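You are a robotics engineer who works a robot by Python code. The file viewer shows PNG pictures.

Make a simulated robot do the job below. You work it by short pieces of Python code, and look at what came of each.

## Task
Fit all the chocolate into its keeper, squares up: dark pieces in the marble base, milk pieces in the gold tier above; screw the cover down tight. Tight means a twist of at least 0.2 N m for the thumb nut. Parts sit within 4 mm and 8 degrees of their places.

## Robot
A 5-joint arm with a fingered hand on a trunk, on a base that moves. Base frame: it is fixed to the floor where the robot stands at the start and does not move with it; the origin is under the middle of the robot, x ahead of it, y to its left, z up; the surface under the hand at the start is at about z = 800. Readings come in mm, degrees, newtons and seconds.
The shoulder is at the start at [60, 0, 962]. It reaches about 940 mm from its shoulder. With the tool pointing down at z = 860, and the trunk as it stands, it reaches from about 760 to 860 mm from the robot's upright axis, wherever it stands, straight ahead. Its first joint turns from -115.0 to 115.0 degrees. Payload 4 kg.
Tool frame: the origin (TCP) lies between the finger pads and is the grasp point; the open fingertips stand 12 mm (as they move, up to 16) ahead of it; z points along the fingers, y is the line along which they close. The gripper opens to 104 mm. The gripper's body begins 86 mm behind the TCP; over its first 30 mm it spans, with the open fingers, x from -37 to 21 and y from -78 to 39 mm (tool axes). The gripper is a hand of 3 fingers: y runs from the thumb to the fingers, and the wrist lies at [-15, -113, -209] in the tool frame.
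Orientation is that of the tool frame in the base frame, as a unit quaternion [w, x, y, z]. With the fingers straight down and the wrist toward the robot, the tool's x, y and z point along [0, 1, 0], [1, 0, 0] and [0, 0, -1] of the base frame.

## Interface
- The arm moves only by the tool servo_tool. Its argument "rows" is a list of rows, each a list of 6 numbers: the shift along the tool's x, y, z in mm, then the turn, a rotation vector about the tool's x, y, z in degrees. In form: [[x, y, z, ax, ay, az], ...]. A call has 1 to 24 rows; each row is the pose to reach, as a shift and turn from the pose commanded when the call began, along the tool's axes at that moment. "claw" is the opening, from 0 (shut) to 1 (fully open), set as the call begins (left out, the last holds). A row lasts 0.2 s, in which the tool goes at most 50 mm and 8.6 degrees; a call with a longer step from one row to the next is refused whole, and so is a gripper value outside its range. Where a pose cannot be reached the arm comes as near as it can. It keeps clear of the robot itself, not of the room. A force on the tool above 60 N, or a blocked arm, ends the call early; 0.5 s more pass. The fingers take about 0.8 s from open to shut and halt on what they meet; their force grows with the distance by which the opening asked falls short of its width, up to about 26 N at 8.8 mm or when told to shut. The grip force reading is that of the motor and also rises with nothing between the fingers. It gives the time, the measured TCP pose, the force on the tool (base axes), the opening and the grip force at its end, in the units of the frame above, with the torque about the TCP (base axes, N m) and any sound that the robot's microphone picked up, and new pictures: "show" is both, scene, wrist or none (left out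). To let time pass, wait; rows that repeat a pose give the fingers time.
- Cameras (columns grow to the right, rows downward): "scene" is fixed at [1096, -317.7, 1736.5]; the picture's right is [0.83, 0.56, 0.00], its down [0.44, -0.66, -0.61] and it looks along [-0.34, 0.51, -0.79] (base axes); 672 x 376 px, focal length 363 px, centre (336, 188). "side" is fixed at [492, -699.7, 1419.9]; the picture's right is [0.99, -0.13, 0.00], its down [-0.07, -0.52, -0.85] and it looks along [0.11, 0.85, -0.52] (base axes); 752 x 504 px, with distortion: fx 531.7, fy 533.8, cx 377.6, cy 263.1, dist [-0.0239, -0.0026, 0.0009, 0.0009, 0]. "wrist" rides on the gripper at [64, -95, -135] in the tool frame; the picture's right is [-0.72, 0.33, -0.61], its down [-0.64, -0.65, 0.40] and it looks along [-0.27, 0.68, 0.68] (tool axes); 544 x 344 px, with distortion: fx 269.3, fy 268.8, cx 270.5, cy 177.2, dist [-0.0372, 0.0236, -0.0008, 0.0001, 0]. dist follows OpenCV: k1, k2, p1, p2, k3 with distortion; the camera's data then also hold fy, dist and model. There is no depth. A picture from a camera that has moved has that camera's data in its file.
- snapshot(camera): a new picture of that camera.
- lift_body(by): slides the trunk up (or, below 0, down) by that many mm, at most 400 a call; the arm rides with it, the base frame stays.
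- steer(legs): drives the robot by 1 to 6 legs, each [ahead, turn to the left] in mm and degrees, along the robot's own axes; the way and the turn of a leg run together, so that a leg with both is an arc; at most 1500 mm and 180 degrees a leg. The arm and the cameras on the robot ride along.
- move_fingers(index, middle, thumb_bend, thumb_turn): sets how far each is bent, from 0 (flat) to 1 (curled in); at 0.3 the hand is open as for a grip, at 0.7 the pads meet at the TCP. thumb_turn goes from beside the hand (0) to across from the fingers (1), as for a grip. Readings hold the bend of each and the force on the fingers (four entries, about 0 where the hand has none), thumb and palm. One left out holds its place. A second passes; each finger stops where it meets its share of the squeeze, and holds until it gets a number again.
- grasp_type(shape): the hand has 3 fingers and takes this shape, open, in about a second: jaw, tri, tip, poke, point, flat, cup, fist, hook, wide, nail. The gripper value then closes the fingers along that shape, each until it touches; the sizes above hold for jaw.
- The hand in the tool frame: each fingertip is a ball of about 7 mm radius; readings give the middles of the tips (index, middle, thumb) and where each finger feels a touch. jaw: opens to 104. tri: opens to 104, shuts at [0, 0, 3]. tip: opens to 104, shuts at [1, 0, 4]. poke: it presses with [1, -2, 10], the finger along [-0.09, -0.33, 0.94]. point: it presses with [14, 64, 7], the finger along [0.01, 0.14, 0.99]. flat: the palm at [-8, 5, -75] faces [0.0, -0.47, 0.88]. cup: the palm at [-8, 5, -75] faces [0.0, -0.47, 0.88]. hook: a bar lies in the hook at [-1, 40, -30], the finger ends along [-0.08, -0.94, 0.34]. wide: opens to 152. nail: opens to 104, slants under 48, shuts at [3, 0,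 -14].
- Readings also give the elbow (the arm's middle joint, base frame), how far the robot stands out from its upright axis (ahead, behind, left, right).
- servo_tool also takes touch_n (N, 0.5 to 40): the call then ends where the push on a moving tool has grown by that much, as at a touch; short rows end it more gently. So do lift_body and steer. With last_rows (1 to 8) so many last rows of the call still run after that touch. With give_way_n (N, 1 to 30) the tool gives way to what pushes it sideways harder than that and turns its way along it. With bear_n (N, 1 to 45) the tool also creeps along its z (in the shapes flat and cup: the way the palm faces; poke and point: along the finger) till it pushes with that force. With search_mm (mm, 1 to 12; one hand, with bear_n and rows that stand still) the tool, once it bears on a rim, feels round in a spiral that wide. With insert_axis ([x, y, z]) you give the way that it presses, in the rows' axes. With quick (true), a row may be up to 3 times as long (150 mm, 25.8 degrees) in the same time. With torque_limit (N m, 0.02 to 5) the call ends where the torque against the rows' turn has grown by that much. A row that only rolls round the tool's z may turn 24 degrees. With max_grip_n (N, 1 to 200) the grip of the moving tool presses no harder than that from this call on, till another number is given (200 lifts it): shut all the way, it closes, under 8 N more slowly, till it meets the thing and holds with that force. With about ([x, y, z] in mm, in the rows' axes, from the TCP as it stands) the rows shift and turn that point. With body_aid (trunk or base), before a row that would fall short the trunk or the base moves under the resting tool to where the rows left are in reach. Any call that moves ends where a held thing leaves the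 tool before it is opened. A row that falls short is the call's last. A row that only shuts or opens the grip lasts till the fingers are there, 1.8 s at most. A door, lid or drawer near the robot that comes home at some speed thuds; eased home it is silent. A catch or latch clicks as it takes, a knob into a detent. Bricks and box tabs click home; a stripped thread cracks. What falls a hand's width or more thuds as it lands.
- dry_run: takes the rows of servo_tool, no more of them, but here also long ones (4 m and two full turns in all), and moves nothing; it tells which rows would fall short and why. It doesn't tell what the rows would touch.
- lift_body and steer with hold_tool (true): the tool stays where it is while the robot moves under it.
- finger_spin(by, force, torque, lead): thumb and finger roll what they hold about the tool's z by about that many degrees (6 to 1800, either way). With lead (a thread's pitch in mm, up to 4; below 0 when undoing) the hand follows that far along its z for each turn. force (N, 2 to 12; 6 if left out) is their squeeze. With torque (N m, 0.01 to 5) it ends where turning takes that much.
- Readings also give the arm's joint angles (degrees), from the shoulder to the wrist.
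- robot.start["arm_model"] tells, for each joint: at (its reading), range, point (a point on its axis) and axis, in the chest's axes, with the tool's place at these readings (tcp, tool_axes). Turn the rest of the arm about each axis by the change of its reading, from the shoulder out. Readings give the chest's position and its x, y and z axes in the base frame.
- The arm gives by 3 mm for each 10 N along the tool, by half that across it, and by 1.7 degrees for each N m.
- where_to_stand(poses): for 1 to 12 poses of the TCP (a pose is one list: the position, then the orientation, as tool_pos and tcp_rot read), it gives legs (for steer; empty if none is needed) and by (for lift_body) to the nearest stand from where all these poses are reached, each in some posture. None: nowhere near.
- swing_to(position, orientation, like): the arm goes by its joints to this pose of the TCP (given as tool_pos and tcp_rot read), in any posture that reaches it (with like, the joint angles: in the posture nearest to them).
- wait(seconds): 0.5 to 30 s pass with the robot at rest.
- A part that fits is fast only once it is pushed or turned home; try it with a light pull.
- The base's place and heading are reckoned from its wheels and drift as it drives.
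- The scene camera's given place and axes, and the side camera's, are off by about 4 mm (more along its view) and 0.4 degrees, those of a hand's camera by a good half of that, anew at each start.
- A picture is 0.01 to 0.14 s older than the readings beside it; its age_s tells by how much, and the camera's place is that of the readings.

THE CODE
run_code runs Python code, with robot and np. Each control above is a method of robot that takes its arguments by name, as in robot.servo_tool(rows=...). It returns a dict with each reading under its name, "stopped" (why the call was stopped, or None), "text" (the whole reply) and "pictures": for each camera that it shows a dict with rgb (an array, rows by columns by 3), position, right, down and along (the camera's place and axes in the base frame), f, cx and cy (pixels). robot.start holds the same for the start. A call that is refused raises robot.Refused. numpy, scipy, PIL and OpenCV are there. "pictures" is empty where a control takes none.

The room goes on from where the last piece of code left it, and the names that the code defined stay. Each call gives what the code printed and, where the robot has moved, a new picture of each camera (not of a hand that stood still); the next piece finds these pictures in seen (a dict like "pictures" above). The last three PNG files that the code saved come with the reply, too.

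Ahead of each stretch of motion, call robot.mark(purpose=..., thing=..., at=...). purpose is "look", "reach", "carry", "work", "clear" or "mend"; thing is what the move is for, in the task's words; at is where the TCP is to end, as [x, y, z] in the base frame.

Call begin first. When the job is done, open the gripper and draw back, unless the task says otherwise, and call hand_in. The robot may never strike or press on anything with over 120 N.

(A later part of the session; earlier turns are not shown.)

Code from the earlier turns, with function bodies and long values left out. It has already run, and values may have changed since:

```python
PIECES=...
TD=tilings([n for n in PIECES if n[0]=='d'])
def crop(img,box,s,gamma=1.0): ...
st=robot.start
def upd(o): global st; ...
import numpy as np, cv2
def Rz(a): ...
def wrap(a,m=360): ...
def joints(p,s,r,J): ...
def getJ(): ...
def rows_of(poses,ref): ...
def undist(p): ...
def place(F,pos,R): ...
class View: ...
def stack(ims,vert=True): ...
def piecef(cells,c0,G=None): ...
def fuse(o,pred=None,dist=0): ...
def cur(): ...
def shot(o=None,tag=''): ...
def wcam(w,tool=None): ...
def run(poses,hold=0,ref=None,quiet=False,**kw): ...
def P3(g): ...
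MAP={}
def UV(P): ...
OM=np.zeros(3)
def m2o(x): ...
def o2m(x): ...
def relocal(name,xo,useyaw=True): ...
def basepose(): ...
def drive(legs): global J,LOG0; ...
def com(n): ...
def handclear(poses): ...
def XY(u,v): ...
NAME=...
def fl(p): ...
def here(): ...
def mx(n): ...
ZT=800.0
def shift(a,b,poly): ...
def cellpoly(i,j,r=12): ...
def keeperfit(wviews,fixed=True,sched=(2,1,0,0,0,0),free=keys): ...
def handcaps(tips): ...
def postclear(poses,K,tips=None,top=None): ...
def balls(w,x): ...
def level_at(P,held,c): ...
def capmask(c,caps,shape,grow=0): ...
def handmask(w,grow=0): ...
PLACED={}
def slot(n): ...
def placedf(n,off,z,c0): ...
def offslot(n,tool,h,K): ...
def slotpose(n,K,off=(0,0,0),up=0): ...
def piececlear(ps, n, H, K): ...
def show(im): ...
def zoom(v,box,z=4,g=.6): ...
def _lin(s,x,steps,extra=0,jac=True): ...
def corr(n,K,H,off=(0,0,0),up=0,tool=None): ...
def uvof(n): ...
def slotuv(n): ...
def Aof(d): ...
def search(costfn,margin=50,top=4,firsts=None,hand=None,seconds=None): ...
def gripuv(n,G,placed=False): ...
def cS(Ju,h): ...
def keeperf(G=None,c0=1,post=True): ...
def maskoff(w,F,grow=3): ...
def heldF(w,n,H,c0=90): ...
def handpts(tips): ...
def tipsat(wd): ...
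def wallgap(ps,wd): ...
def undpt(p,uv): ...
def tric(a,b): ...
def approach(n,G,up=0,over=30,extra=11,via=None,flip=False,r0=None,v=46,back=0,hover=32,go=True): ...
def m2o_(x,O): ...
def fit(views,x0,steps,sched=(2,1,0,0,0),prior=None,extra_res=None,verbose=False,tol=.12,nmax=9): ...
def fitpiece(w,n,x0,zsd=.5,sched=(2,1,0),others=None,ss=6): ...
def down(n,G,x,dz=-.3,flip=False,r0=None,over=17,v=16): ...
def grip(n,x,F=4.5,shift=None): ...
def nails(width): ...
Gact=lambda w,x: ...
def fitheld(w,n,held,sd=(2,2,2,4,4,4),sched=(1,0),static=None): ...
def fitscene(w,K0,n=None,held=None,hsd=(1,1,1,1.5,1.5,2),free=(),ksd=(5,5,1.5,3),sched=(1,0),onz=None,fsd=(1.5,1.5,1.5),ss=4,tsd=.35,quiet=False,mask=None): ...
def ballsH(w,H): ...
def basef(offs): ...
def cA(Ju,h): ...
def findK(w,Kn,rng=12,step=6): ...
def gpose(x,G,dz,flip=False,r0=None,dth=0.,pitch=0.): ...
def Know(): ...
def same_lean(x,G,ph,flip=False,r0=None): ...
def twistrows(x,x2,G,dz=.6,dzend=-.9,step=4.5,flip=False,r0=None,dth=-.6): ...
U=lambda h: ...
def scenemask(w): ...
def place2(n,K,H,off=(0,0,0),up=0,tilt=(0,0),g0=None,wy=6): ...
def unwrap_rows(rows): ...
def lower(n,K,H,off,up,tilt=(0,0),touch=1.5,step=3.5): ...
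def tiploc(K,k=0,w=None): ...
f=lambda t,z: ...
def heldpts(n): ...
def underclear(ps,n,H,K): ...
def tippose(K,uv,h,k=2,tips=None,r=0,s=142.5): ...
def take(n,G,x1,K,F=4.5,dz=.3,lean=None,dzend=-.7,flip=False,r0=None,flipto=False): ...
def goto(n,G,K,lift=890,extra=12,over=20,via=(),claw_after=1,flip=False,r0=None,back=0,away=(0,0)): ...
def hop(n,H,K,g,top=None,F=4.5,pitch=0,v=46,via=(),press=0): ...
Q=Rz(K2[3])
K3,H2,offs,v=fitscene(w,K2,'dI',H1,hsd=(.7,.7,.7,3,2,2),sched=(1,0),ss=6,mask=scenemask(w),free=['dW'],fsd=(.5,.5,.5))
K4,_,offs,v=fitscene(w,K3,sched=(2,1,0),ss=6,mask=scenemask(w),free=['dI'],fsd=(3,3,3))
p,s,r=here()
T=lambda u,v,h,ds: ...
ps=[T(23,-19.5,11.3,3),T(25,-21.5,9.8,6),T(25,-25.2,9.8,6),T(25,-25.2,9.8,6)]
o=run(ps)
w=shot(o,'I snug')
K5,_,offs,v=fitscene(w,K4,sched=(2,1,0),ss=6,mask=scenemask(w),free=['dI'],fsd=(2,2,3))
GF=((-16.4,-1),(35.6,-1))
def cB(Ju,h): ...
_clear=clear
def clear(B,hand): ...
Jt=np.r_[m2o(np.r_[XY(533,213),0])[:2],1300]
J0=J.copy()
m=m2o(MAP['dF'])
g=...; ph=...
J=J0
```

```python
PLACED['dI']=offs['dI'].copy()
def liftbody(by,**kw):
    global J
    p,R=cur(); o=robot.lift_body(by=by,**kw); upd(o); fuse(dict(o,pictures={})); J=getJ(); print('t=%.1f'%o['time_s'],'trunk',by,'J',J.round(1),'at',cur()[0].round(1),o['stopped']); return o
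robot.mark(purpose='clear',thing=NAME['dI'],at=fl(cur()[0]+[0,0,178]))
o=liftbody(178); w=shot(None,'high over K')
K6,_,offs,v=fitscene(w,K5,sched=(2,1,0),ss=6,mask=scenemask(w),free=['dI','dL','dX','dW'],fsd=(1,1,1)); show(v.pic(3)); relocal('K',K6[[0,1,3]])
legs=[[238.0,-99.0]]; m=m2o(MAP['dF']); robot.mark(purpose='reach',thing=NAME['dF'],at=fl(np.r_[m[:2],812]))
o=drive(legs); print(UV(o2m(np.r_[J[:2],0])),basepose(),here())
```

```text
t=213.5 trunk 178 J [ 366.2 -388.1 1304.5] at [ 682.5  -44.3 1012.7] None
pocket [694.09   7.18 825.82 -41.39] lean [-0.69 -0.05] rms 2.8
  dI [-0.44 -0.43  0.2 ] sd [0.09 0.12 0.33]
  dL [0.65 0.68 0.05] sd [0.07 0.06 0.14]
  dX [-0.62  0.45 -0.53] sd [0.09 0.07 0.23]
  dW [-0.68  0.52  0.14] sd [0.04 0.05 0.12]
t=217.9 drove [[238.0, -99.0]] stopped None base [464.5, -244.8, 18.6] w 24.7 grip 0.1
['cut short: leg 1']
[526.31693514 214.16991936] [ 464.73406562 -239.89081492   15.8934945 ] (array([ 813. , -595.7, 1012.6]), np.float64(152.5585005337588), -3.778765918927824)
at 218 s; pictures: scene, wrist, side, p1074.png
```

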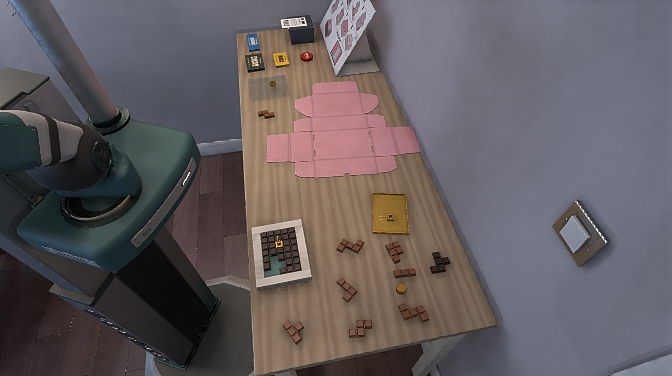

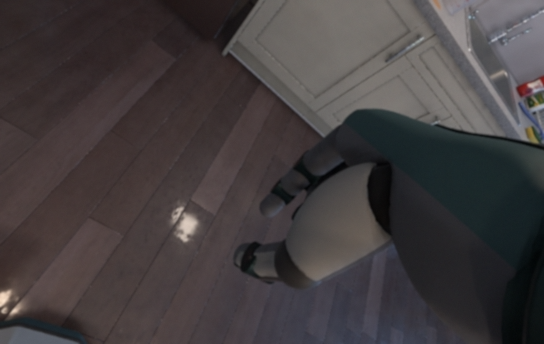

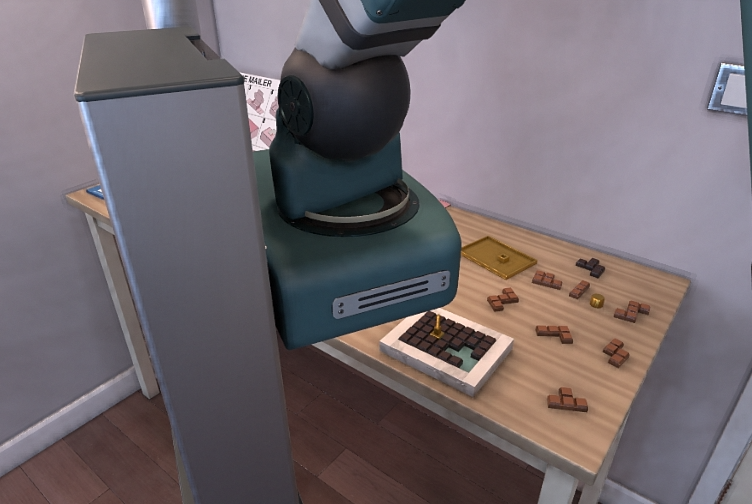

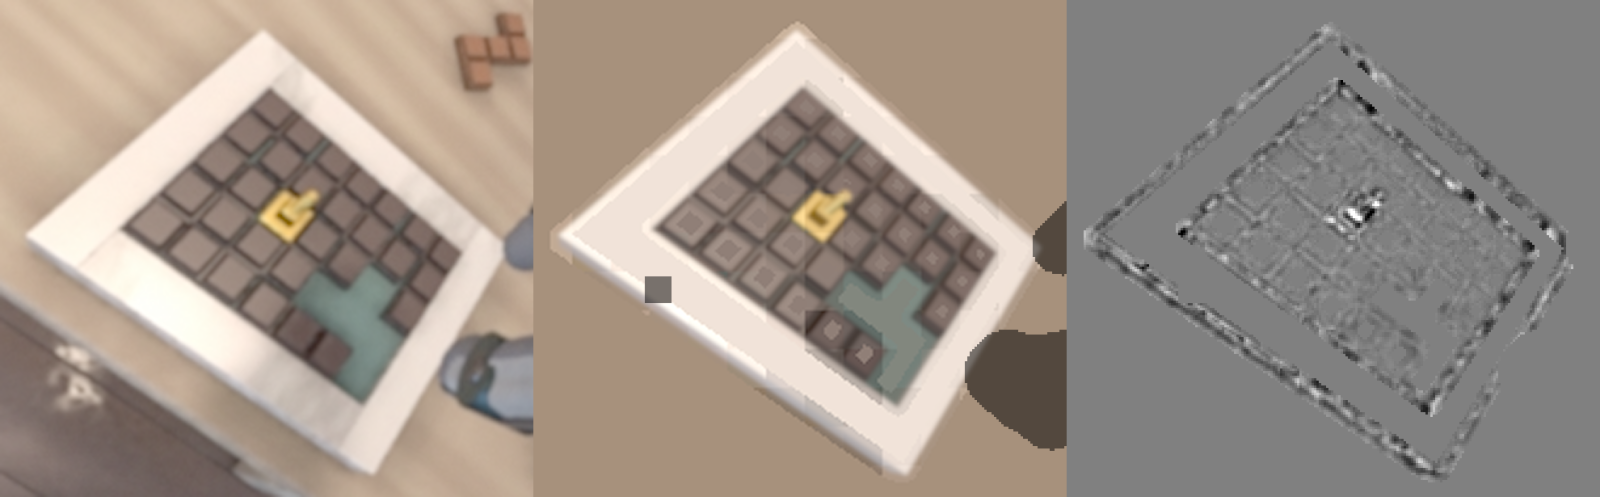

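```python
print(o['text'][-400:]); KZ=825.3; PLACED.update(offs); PLACED['dI']=np.array([-.3,-.8,.1])
w,x1,v=approach('dF',GF,over=35,extra=12,back=10); print(m2o(MAP['dF'])); show(v.pic(4))
```

```text
0, -3.4, -48.5], [0.4, -21.9, 2.6]]
joint angles: [72.3, 36.5, 0.0, 122.9, 0.0, -7.0, -3.8]
elbow: [663.7, -412.5, 1555.9]
trunk travel left (down, up): [-820.0, 170.0]
robot x, y, heading: [464.5, -244.8, 18.6]
stands out: [286.0, 286.0, 326.0, 502.0]
chest position: [469.4, -243.2, 1307.2]
chest axes: [[0.9486, 0.3165, -0.0005], [-0.3165, 0.9486, 0.0002], [0.0005, -0.0001, 1.0]]
cut short: leg 1
tilt -3.9 joints [40.7 86.  52.3  4.4 -6.5] r 718
24 rows, clear (43.1, 'pose', 21, 'part', 9) wall 993.6
t=223.8 at [1063.3  252.4  842.7] rd-cmd [array([-1.6, -0.7, -1.9]), array([ 0.1,  1.5, -1. ])] [-0.05  0.01  0.11] F [0.4, -1.6, -0.5] w 50.5 grip 0.2
dF fit [1068.98  242.71  802.97   41.36] sd [0.27 0.09 0.38 0.19] rms 1.7
[1063.82909228  252.14872773   46.03145183]
at 224 s; pictures: scene, wrist, side, p1075.png
```

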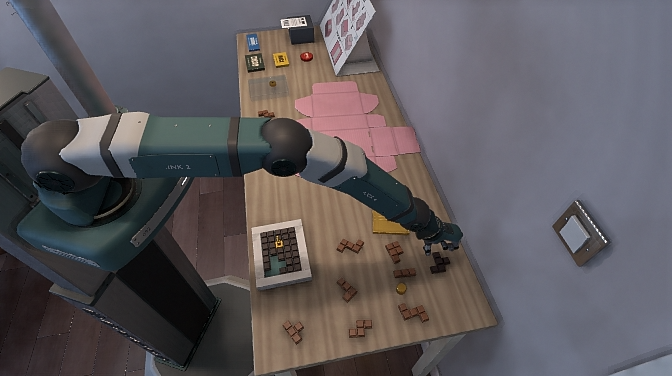

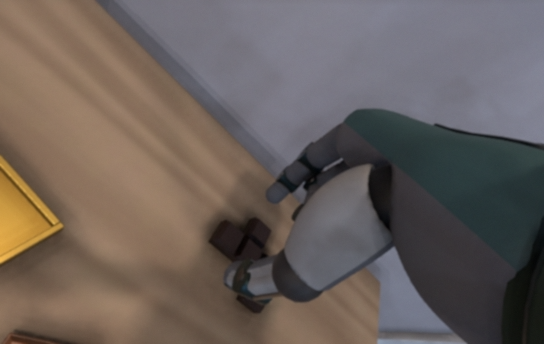

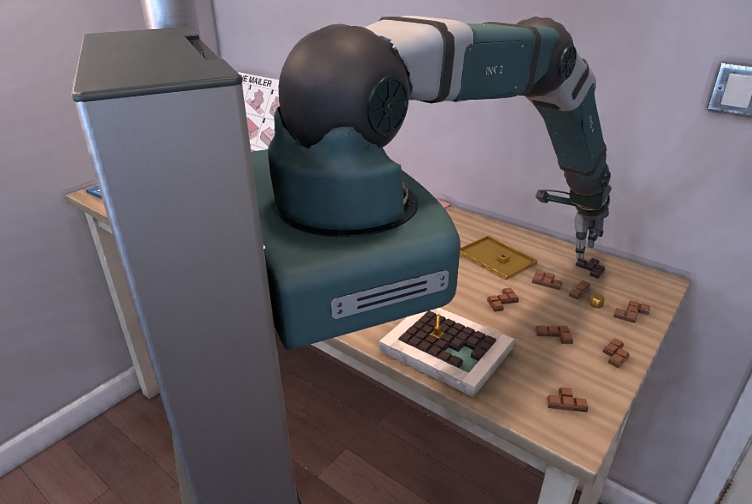

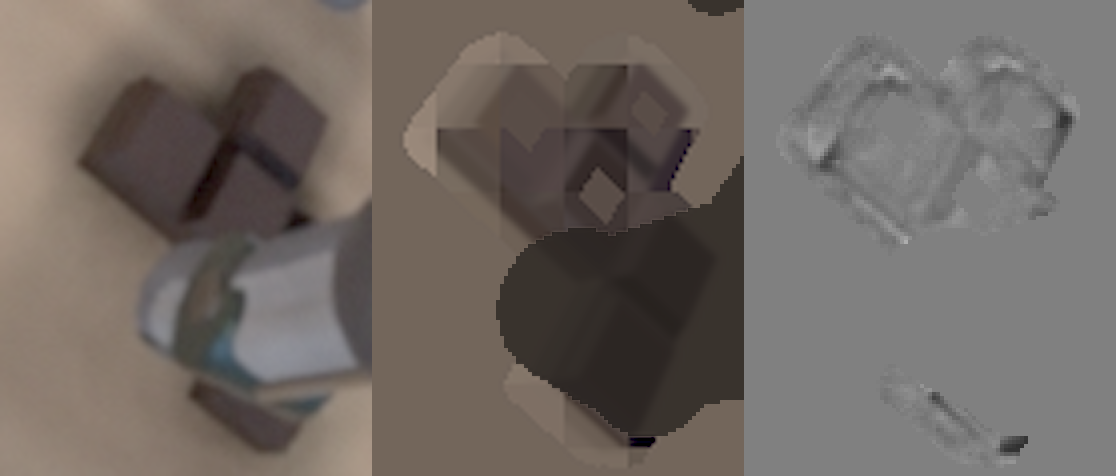

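```python
import inspect, time
names='run path P3 gpose same_lean twistrows approach goto down grip take hop place2 lower corr slotpose slot tippose tiploc Gact balls ballsH inhand com liftbody drive search Aof uvof slotuv gripuv handclear handclear_drive postclear piececlear underclear wallgap tipsat joints fl shot fitpiece fitheld fitscene findK scenemask handmask maskoff fit render keeperf tierf piecef placedf basef boxf cylf place show zoom crop stack tric fitfixed diffs relocal m2o o2m Know unwrap_rows heightmap cur here'.split()
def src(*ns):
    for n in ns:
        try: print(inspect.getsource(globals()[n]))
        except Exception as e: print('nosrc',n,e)
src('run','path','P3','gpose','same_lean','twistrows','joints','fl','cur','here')
```

```text
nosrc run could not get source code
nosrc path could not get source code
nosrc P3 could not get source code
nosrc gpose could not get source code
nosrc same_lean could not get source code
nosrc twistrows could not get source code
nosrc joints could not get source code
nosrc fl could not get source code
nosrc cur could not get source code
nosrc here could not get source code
at 224 s; pictures: none, as the robot has not moved
```

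```python
print(list(w.keys()), GF, PIECES['dF'])
cam=wcam(w); n='dF'
fn=lambda x:(cam,place(piecef(PIECES[n]['cells'],1),x[:3],Rz(x[3])))
x0=np.array([1066,247,ZT,45.0]); v=View(fn,x0,handmask(w),sig=.9,ss=2,near=3,margin=25); best=[]
for dx in np.arange(-12,13,4):
    for dy in np.arange(-12,13,4):
        x=x0+[dx,dy,0,0]; v.lin0(x,[0]*4,2,jac=False); best.append((v.rms,x))
best.sort(key=lambda t:t[0]); print([(round(float(a),1),b.round(1)) for a,b in best[:5]])
x1,v1=fitpiece(w,'dF',best[0][1],zsd=.3,sched=(2,1,0))
show(v1.pic(3,.6))
```

```text
['position', 'right', 'down', 'along', 'f', 'cx', 'cy', 'fy', 'dist', 'model', 'age_s', 'rgb', 'tool', 'tips', 'width', 'tag', 'stand', 'und'] ((-16.4, -1), (35.6, -1)) {'cells': [(0, 1), (1, 0), (0, 0), (0, -1), (-1, -1)], 'pts': [(1065, 232.5), (1094, 231.5), (1078.5, 218.5), (1092, 203), (1078, 188.5)], 'yaw': np.float64(42.805357154546556), 'o': array([1078.72916667,  217.79166667])}
[(2.9, array([1054.,  235.,  800.,   45.])), (2.9, array([1054.,  239.,  800.,   45.])), (3.0, array([1054.,  243.,  800.,   45.])), (3.0, array([1054.,  255.,  800.,   45.])), (3.0, array([1054.,  259.,  800.,   45.]))]
dF fit [1055.94  230.29  800.24   38.74] sd [0.19 0.08 0.27 0.21] rms 1.1
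at 224 s; pictures: p1076.png
```

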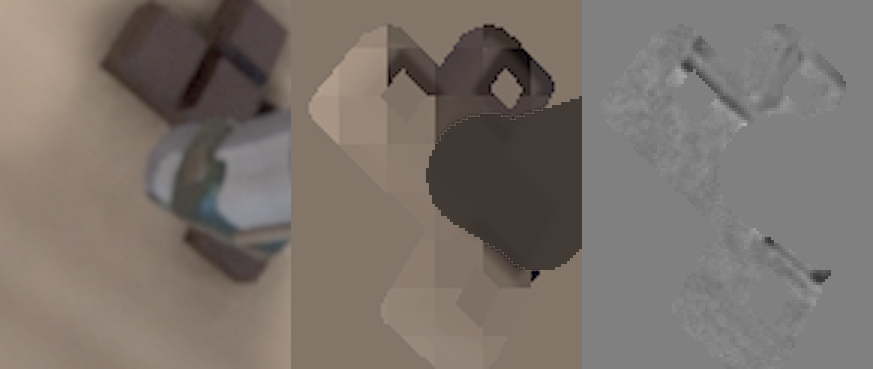

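```python
im=undist(w).copy(); print(im.shape, im.dtype, [a for a in dir(cam) if not a.startswith('_')])
def over(w,Fs,s=3,g=.6,box=(0,0,544,344)):
    im=crop(undist(w).astype(np.uint8),box,s,g).copy(); cam=wcam(w)
    for F,col in Fs:
        for v,k in F:
            q=cam.proj(np.array(v)); q=((np.array(q)[:,:2]-box[:2]+.5)*s-.5)
            cv2.polylines(im,[np.round(q).astype(np.int32)],True,col,1)
    return im
try:
    show(over(w,[(place(piecef(PIECES['dF']['cells'],1),[1068.98,242.71,800],Rz(41.4)),(0,255,0))],s=3))
except Exception as e:
    print(e); show(crop(undist(w).astype(np.uint8),(0,0,544,344),3,.6))
```

```text
(344, 544, 3) float32 ['R', 'c', 'cx', 'cy', 'fx', 'fy', 'h', 'moved', 'onz', 'p', 'pos', 'ray', 'uv', 'w']
'Cam' object has no attribute 'proj'
at 224 s; pictures: p1077.png
```

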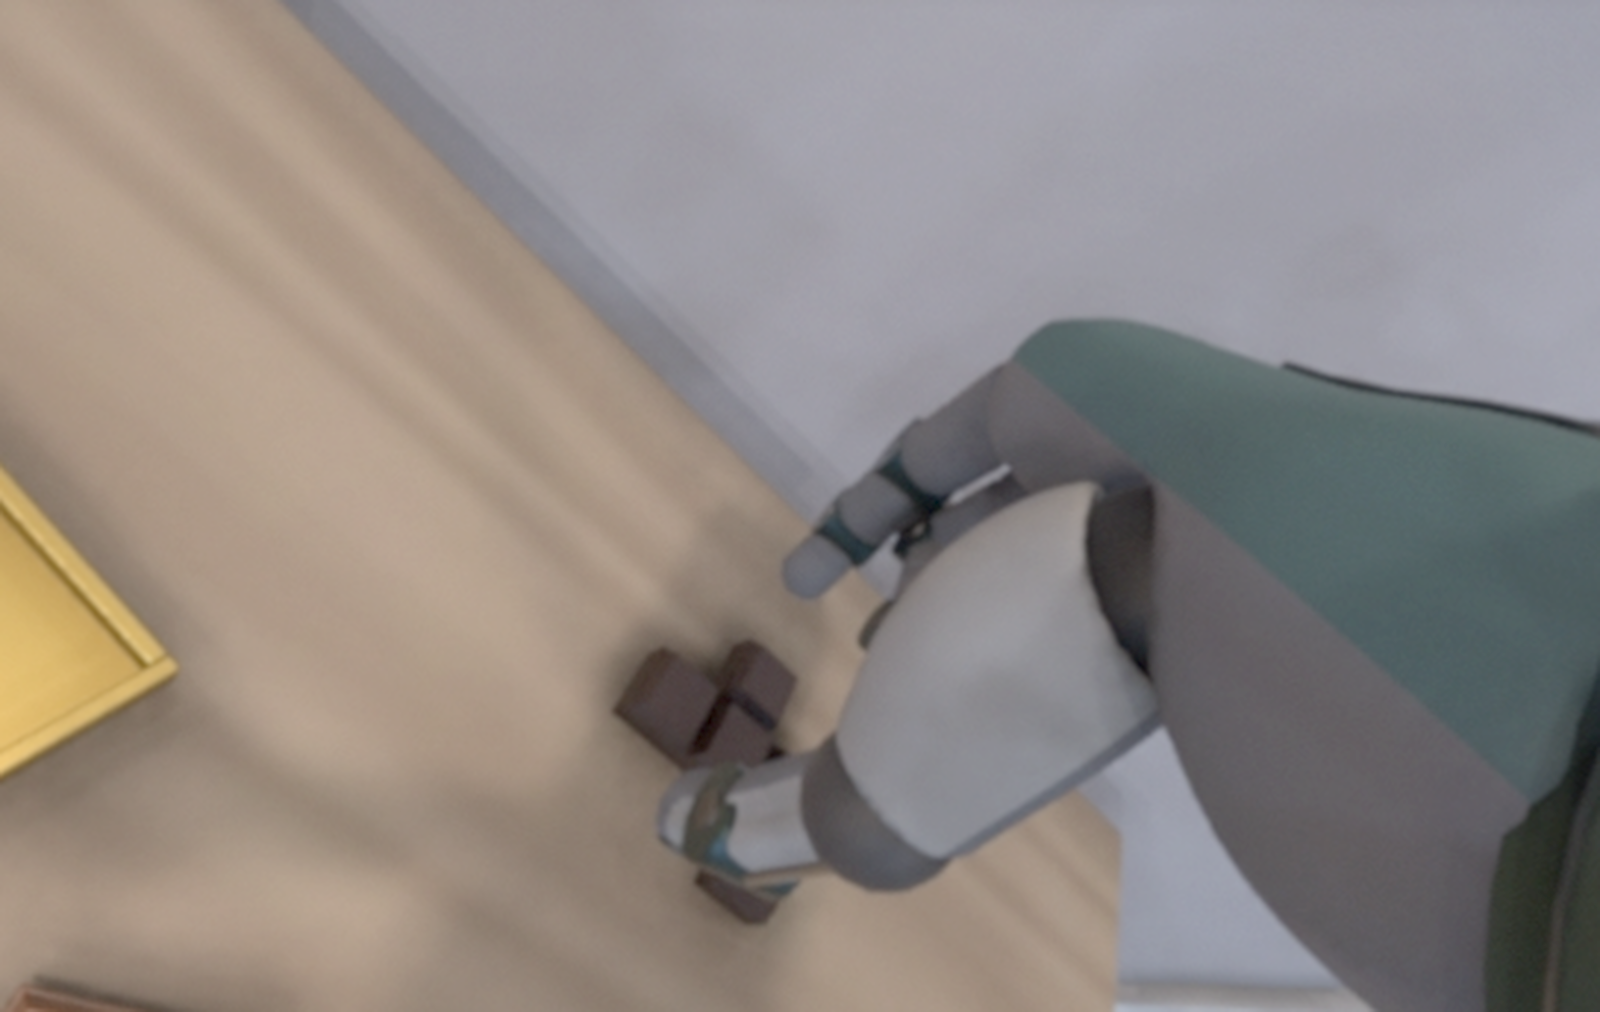

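```python
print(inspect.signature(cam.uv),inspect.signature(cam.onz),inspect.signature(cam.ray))
def over(w,Fs,s=3,g=.6,box=(0,0,544,344),cam=None,img=None):
    im=crop((undist(w) if img is None else img).clip(0,255).astype(np.uint8),box,s,g).copy(); cam=cam or wcam(w)
    for F,col in Fs:
        for v,k in F:
            q=np.array(cam.uv(np.array(v))); q=((q[:,:2]-box[:2]+.5)*s-.5)
            cv2.polylines(im,[np.round(q).astype(np.int32)],True,col,1)
    return im
res=[]
for g in ([1072,243,800,43],[1075,243,800,45],[1072,246,800,45],[1075,246,800,41]):
    x1,v1=fitpiece(w,'dF',np.array(g,float),zsd=.3,sched=(1,0)); res.append((v1.rms,x1,v1))
res.sort(key=lambda t:t[0]); x1,v1=res[0][1:]
show(over(w,[(place(piecef(PIECES['dF']['cells'],1),x1[:3],Rz(x1[3])),(0,255,0))],s=8,box=(180,190,300,330)))
show(v1.pic(4,.6))
```

```text
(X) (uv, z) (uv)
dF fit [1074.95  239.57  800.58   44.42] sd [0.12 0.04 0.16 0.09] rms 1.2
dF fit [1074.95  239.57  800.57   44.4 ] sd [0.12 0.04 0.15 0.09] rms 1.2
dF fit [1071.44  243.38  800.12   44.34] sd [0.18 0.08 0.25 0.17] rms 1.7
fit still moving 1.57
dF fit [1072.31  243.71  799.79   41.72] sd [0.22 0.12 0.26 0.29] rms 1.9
at 224 s; pictures: p1078.png, p1079.png
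```

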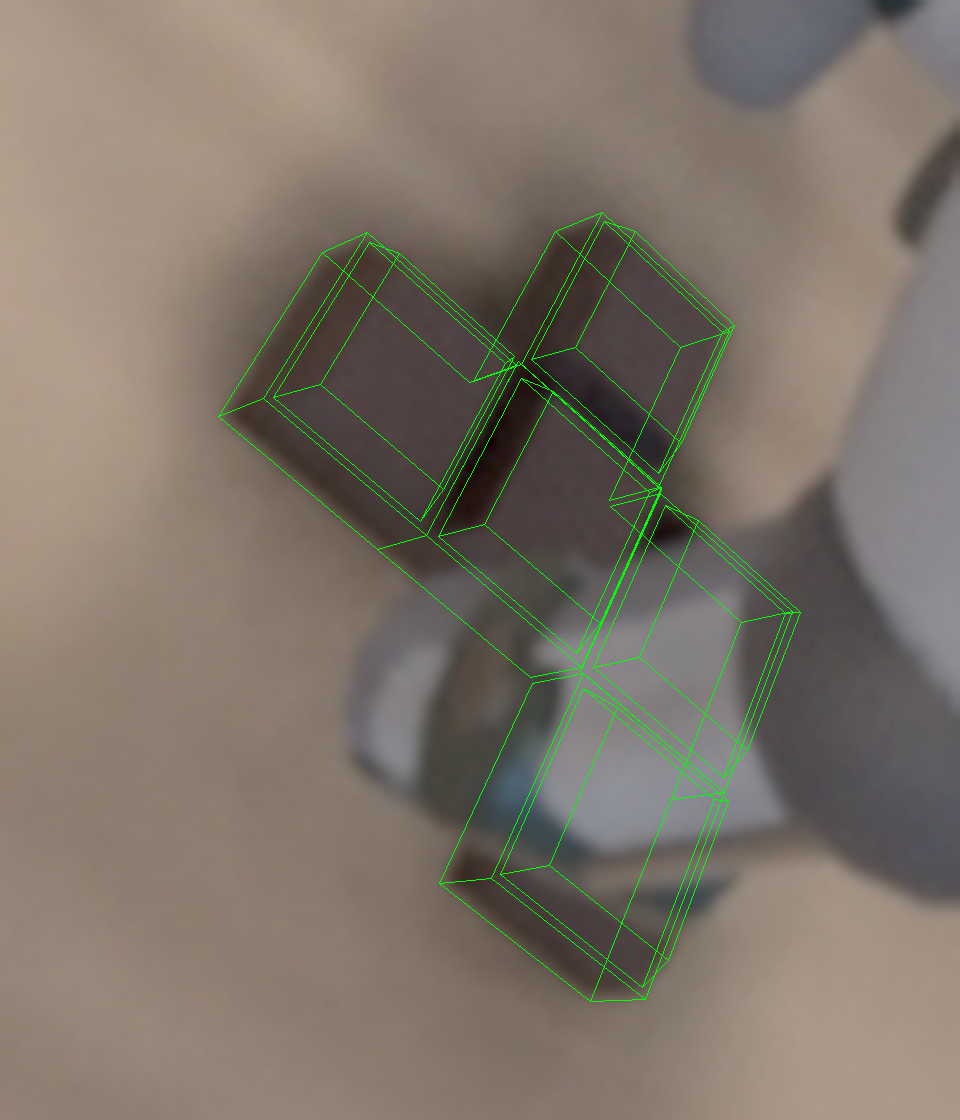

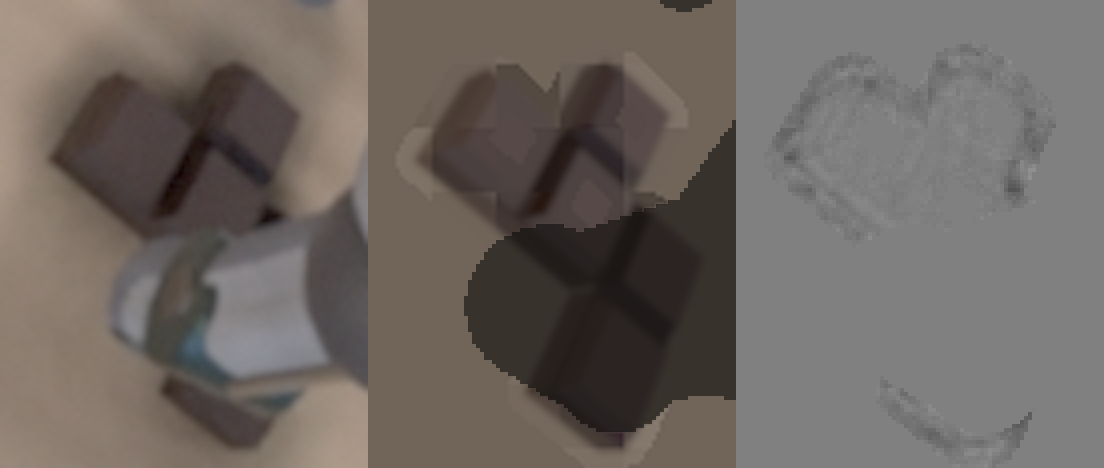

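```python
import dis, io, contextlib
def mini(f):
    out=[]
    for i in dis.get_instructions(f):
        if i.opname in('RESUME','PUSH_NULL','PRECALL','CACHE','POP_TOP','COPY','NOP'): continue
        a=i.argrepr.replace('NULL + ','').replace(' + NULL','').replace('NULL|self + ','').replace(' + NULL|self','')
        op=i.opname
        if op.startswith('LOAD'): out.append(('.' if op in('LOAD_ATTR','LOAD_METHOD') else '')+(a if 'code object' not in a else '<fn>'))
        elif op.startswith('STORE'): out.append('=>'+a+';')
        elif op.startswith('CALL'): out.append('call%s'%i.arg)
        elif op=='BINARY_OP' or op=='COMPARE_OP': out.append(a)
        elif op=='BINARY_SUBSCR': out.append('[]')
        elif op=='BUILD_SLICE' or op=='BINARY_SLICE': out.append(':')
        else: out.append(op.lower()[:14]+(str(i.arg) if i.arg is not None and 'BUILD' in op else ''))
    return ' '.join(out)
for f in (relocal,m2o,o2m,Know,slotpose,slot,drive): print(f.__name__,':',mini(f),'\n')
print(OM, MAP.keys())
```

```text
relocal : MAP name [] =>m; useyaw to_bool pop_jump_if_fa wrap xo 2 [] m 2 [] - call1 OM 2 =>; np .asarray|self xo None 2 : call1 Rz OM 2 [] call1 np .r_ m None 2 : 0 build_tuple2 [] @ None 2 : - OM None 2 =>; return_const 

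m2o : np .r_ Rz OM 2 [] call1 np .r_ x None 2 : 0 build_tuple2 [] @ None 2 : OM None 2 : + x 2 [] OM 2 [] + build_tuple2 [] return_value 

o2m : np .r_ Rz OM 2 [] unary_negative call1 np .r_ np .asarray|self x None 2 : call1 OM None 2 : - 0 build_tuple2 [] @ None 2 : x 2 [] OM 2 [] - build_tuple2 [] return_value 

Know : m2o MAP 'K' [] call1 =>m; np .r_ m None 2 : KZ m 2 [] build_tuple3 [] return_value 

slotpose : n 0 [] 'd' bool(==) pop_jump_if_fa TD jump_forward TM 0 [] n [] 0 [] SYM .get|self n 0 call2 + =>k, K; 3 [] 90 k * + off 2 [] + =>yaw, K; None 3 : Rz K 3 [] call1 np .r_ slot n call1 1 [] off None 2 : + LAYER 'floor' [] call0 up + build_tuple2 [] @ + =>c; np .r_ c Rz yaw call1 com n call1 @ - yaw build_tuple2 [] return_value 

slot : cellsof n, n 0 [] 'd' bool(==) pop_jump_if_fa TD jump_forward TM 0 [] n [] call2 =>cs; np .mean|self cs 0 call2 3 2 build_list2 - 20 * =>c, cs; c build_tuple2 return_value 

drive : robot .steer|self legs ('legs',) call1 =>o; len LOG call1 =>LOG0; upd o call1 fuse dict o build_map0 ('pictures',) call2 call1 getJ call0 =>J; print 't=%.1f' o 'time_s' [] % 'drove' legs 'stopped' o 'stopped' [] 'base' o 'robot x, y, heading' [] 'w' o 'width' [] 'grip' o 'finger_force' [] call11 o 'text' [] .split|self '\n' call1 get_iter l swap build_list0 swap get_iter for_iter =>l, l; .split|self ':' call1 0 [] KEYS contains_op pop_jump_if_tr jump_backward l .startswith|self 'joints allow' call1 to_bool pop_jump_if_fa jump_backward l list_append jump_backward end_for =>extra; =>l; extra to_bool pop_jump_if_fa print extra call1 o return_value swap swap =>l; reraise 

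[ -6.14327635 -25.52145914   2.7065055 ] dict_keys(['dF', 'mN', 'mP', 'mI', 'mM', 'mJ', 'mS', 'mT', 'mZ', 'tier', 'cover', 'nut', 'K'])
at 224 s; pictures: none, as the robot has not moved
```

```python
old=m2o(MAP['dF']); print('before',old.round(1),Know().round(1))
relocal('dF',np.r_[x1[:2],old[2]-1.3],useyaw=True); K=Know(); print('K',K.round(1),OM.round(2))
g,wd,ph=gpose(x1,GF,0.3); print(g,wd,ph,'wall',wallgap([P3(g)],wd+11), 'r',np.linalg.norm((g[0]-J)[:2]))
print('slot lean',gpose(slotpose('dF',K),GF,0)[2], 'r',np.linalg.norm((gpose(slotpose('dF',K),GF,0)[0][0]-J)[:2]))
robot.mark(purpose='reach',thing=NAME['dF'],at=fl(g[0]))
w,x4,v,H=take('dF',GF,x1,K)
show(v.pic(4,.6))
```

```text
before [1063.8  252.1   46. ] [694.1   7.2 825.3 -41.4]
K [699.7   3.  825.3 -42.7] [ -1.05 -13.76   1.41]
(array([1082.67612783,  245.93849888,  812.77936465]), np.float64(142.73029945423662), np.float64(-6.118236272742962)) 39.2 -3.7002508694105396 wall 1003.6 r 728.3495025442135
slot lean -3.856160498792312 r 274.91652004767445
t=225.2 at [1082.7  246.   812.9] rd-cmd [array([-0.2,  0.3,  0.2]), array([ 0.5, -0.1,  0.2])] [-0.03  0.1  -0.01] F [0.0, -0.3, -0.5] w 50.5 grip 0.2
dF fit [1074.89  239.24  799.63   44.43] sd [0.06 0.02 0.09 0.06] rms 1.1
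tilt -3.7 balls on piece [array([-24. ,  -1.1,  10.2]), array([43.9, -1.3,  9.4])] want ((-16.4, -1), (35.6, -1))
shift [-0.3  0.2  0. ]
t=226.7 at [1082.8  246.   813. ] rd-cmd [array([-0.2,  0.1,  0.4]), array([ 0.3, -0.3,  0.3])] [-0.03  0.04  0.02] F [0.1, 0.3, 0.8] w 34.2 grip 5.1
['mean force: [-0.08, -0.08, 0.17]', 'touch: [[0.2, 17.8, 4.9], -, [0.0, -21.2, 5.9]]']
dF fit [1074.1   238.82  799.58   44.47] sd [0.05 0.02 0.08 0.05] rms 1.1
balls on piece [array([-15. ,  -1.7,  11.2]), array([34.4, -1.5,  8.7])] [4.8, 0.0, 0.0, 0.1, 5.0, 0.1]
lean -4.1 twist 0.2
t=227.5 at [1082.2  244.9  811.3] rd-cmd [array([-1. ,  0.1,  2.3]), array([0.7, 0.1, 1.1])] [ 0.04  0.01 -0.05] F [-1.5, 0.7, 3.5] w 34.8 grip 4.2
['touch: [[1.1, 19.3, 4.5], -, [0.6, -21.5, 5.4]]']
dF fit [1073.67  237.92  798.8    44.83] sd [0.06 0.02 0.08 0.05] rms 1.1
[array([-15.2,  -1.9,  10.1]), array([34.2, -1.6,  7.9])] [5.3, 0.0, 0.0, 0.1, 6.5, 0.1]
at 227 s; pictures: scene, wrist, side, p1080.png
```

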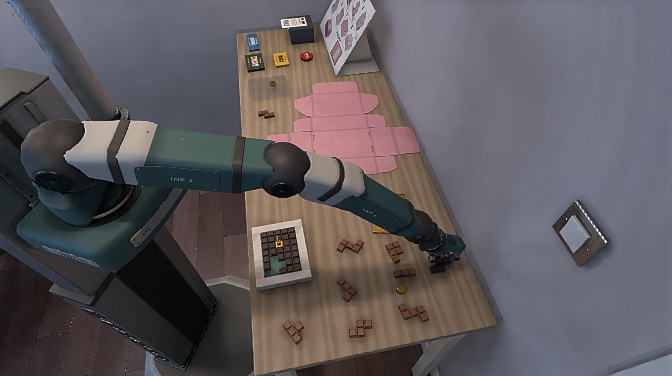

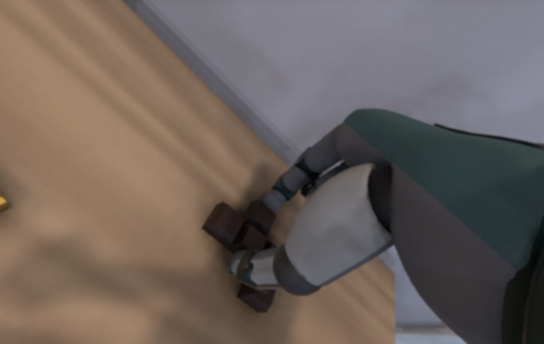

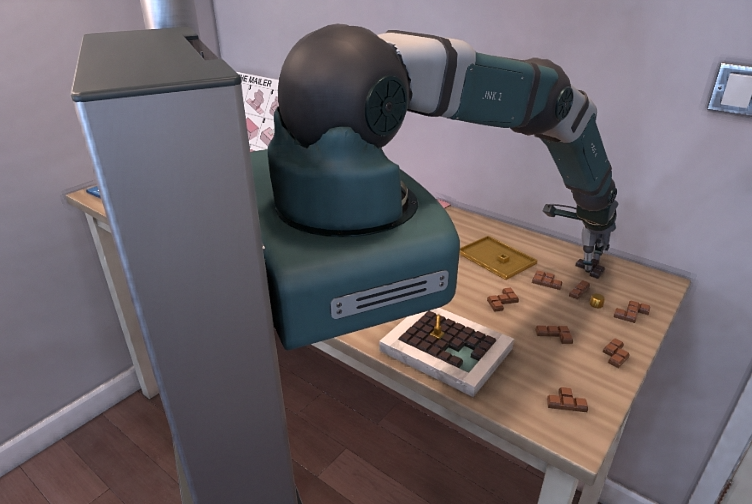

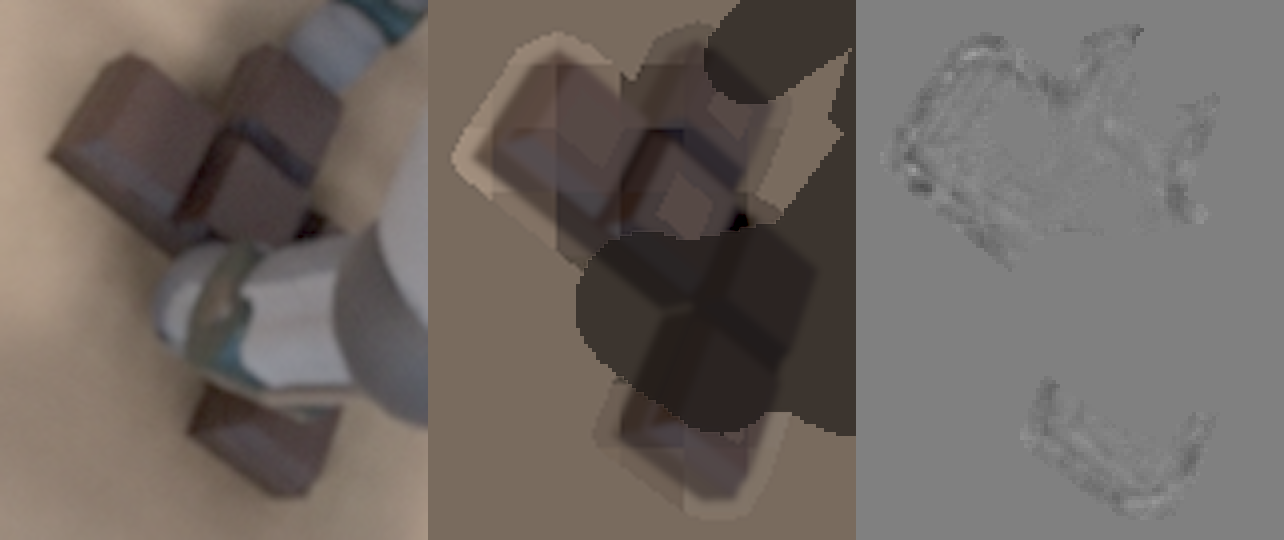

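```python
print(mini(run)[:2500]); 
g,e=place2('dF',K,H,off=(-.1,.1,0),up=21,tilt=(0,0)); print(g,e,joints(*g,J).round(1))
g2,e2=place2('dF',K,H,off=(-.1,.1,0),up=10,tilt=(0,0)); print(g2,e2,joints(*g2,J).round(1))
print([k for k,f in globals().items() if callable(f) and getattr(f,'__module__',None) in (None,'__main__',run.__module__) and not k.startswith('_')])
```

```text
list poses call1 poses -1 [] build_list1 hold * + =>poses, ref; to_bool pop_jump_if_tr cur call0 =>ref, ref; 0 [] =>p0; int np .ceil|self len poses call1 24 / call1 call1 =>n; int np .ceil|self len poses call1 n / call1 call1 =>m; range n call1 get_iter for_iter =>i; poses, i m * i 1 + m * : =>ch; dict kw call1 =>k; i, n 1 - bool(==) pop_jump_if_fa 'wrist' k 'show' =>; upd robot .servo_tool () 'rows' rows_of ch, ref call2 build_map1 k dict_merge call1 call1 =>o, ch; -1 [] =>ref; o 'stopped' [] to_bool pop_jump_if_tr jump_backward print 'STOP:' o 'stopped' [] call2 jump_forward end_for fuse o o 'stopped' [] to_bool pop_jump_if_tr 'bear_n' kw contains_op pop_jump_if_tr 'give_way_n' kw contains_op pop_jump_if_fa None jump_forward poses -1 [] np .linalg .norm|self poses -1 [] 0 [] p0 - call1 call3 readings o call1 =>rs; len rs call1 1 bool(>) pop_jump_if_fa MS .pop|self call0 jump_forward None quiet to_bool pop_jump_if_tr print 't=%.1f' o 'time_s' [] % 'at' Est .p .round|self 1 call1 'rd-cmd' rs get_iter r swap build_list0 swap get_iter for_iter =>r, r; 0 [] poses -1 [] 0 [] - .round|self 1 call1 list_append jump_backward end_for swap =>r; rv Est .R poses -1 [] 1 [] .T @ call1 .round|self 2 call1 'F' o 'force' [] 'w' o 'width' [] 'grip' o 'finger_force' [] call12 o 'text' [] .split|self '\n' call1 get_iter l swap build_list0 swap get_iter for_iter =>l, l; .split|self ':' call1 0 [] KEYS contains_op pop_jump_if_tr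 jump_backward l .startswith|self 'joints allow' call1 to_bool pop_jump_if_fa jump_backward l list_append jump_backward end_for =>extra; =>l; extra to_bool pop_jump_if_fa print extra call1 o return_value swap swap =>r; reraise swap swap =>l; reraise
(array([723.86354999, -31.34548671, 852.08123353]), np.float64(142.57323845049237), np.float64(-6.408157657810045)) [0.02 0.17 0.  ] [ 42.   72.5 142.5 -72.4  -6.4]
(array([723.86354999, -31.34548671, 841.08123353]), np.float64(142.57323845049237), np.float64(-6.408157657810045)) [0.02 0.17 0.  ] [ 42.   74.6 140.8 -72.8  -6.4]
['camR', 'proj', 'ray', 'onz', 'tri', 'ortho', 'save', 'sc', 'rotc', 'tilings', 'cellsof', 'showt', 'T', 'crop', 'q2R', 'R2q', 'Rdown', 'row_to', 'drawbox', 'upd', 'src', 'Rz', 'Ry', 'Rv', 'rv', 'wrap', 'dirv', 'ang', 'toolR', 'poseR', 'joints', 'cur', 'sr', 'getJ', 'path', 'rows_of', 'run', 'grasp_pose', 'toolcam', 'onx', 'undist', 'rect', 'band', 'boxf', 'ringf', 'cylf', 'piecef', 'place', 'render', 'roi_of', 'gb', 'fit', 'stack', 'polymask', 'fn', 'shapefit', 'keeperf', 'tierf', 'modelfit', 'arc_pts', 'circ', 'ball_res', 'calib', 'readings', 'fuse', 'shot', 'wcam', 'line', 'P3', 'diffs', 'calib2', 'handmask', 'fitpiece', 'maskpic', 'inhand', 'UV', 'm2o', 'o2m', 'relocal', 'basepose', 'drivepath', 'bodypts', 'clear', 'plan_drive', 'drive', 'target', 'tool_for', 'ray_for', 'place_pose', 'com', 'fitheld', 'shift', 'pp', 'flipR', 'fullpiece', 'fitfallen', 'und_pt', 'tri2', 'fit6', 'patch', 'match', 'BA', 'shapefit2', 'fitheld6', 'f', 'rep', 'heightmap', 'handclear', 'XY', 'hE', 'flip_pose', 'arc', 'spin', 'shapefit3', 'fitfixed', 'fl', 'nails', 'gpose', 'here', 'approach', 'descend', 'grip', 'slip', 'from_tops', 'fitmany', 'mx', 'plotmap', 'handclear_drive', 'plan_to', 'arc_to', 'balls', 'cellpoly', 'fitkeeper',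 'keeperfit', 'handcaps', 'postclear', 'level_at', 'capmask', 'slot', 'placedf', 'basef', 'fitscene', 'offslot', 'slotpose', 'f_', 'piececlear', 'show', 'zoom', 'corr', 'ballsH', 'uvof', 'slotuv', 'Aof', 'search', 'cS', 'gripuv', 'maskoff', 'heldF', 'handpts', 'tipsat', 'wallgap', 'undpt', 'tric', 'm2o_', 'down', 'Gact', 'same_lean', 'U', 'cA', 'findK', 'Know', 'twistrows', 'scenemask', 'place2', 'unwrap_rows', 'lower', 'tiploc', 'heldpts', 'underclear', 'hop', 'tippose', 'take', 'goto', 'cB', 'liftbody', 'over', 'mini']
at 227 s; pictures: none, as the robot has not moved
```

```python
def dry(ps,ref=None):
    rows=unwrap_rows(rows_of(ps,ref or cur()))
    o=robot.dry_run(rows=rows[:24]); return o['text']
print(dry([P3((g[0]+[0,0,6],g[1],g[2])),P3(g),P3(g2)]))
print(handclear([P3((np.r_[cur()[0][:2]*(1-t)+g[0][:2]*t,858],g[1],g[2])) for t in np.linspace(0.05,.8,20)]))
```

```text
every row is in reach
fingertips at the last pose, as now bent (base frame): [[739.0, -14.0, 835.0], [724.0, -37.0, 896.0], [705.0, -50.0, 836.0]]
(54.1, 'pose', 19, 'part', 10)
at 227 s; pictures: scene, wrist, side
```

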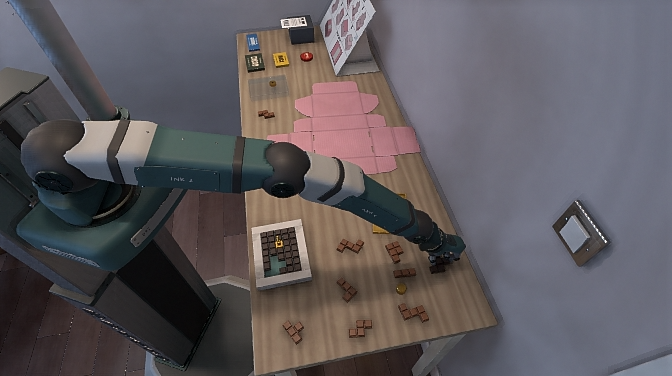

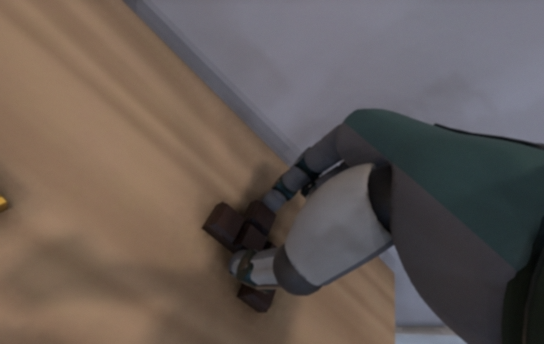

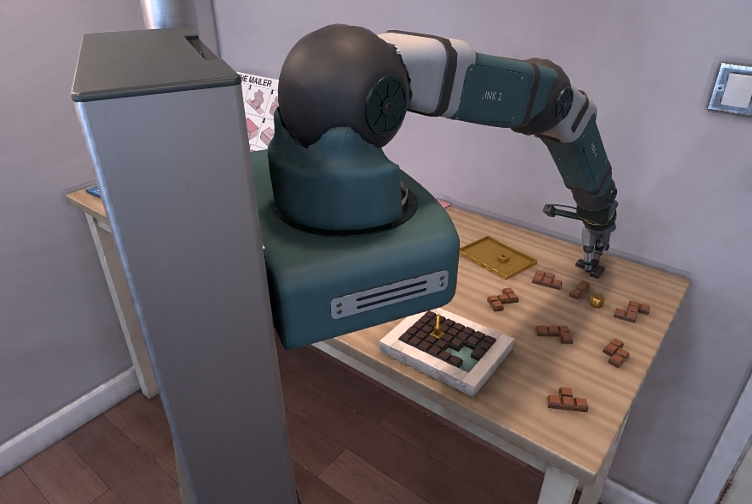

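```python
print(slot('dF'))
pc=piececlear([P3((g[0]+np.r_[(cur()[0]-g[0])[:2]*t,2],g[1],g[2])) for t in np.linspace(.4,0,8)],'dF',H,K); print(pc)
assert pc[0]>12
o=hop('dF',H,K,g,top=857,press=0)
w=shot(o,'over slot dF')
Kf=findK(w,K); print(Kf.round(2),(Kf-K).round(1))
out=fitscene(w,Kf,'dF',H,hsd=(1.5,1.5,1.5,3,3,3),sched=(2,1,0),mask=scenemask(w)); print(len(out),[type(a) for a in out])
```

```text
([(4, 1), (5, 2), (5, 1), (6, 1), (6, 0)], array([ 44., -20.]))
(24.2, 7.0)
13 rows; under (8.9, 12.0) post (23.2, 12.0) (48.6, 'pose', 12, 'part', 4)
STOP: stopped in row 13: the held thing left the tool; the commanded pose is now the measured one
t=230.8 at [723.  -31.4 852.9] rd-cmd [array([-1.3, -0.2,  0.5]), array([-0.4,  0.1,  1.1])] [ 0.14 -0.04 -0.11] F [0.6, -0.5, -0.4] w 22.3 grip 4.4
['stopped in row 13: the held thing left the tool; the commanded pose is now the measured one']
[699.29   3.34 825.73 -42.78] [-0.5  0.3  0.4 -0.1]
fit still moving 1.19
pocket [699.47   3.57 825.52 -42.69] lean [-0.27 -0.07] rms 1.9
 held moved [ -2.66   0.83   5.7  -10.87  -2.45   0.11] sd [0.17 0.2  0.33 0.42 0.74 0.33]
 off slot (du,dv,dyaw,up,tilt u,v) [ -0.98  -3.31  -0.05  27.19   2.85 -10.71] balls [[-3.8, -3.2, 4.8], [28.0, -1.8, 2.7]]
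4 [<class 'numpy.ndarray'>, <class 'tuple'>, <class 'dict'>, <class 'View'>]
at 231 s; pictures: scene, wrist, side
```

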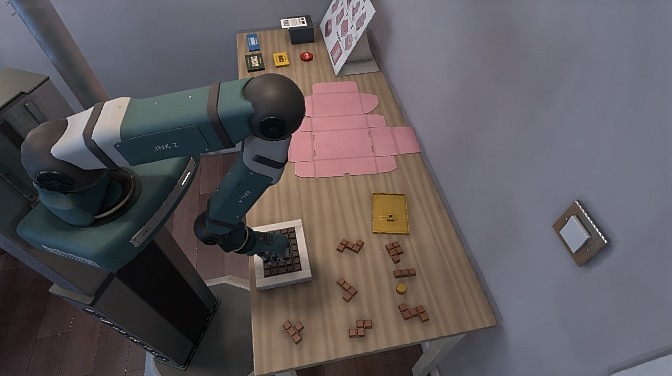

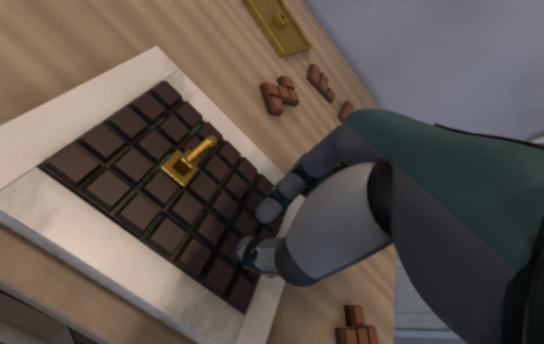

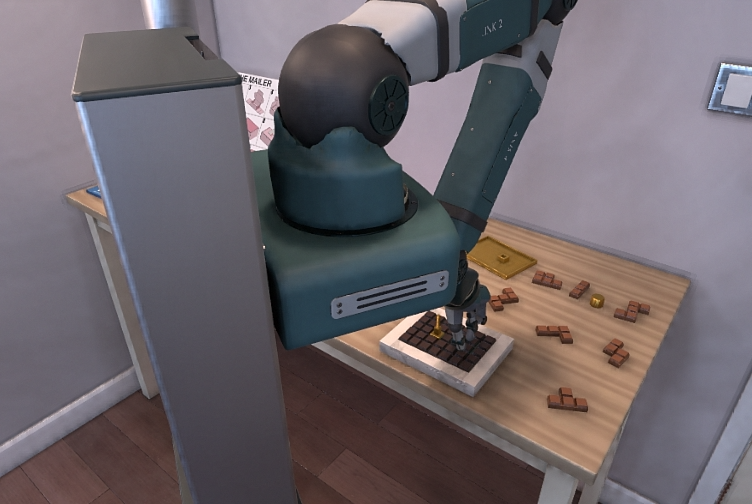

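```python
print(PLACED)
K=out[0]
PLACED['dF']=PLACED['dI'].__class__ if False else PLACED['dI']
print(type(PLACED['dI']))
show(stack([crop(seen['side']['rgb'],(370,290,530,410),8,.6),crop(seen['scene']['rgb'],(240,210,330,300),8,.6)],vert=False))
show(crop(undist(w).clip(0,255).astype(np.uint8),(20,40,340,344),4,.5))
```

```text
{'dW': array([-0.68024089,  0.51994764,  0.13756487]), 'dS': array([ 0.36363576,  0.57414406, -0.73995178]), 'dJ': array([-0.41048326,  0.40366957,  0.3530437 ]), 'dZ': array([-0.28306657,  0.09919051,  0.6857427 ]), 'dX': array([-0.62263463,  0.45294378, -0.52808399]), 'dL': array([0.64587825, 0.67925634, 0.05211752]), 'dI': array([-0.3, -0.8,  0.1])}
<class 'numpy.ndarray'>
at 231 s; pictures: p1081.png, p1082.png
```

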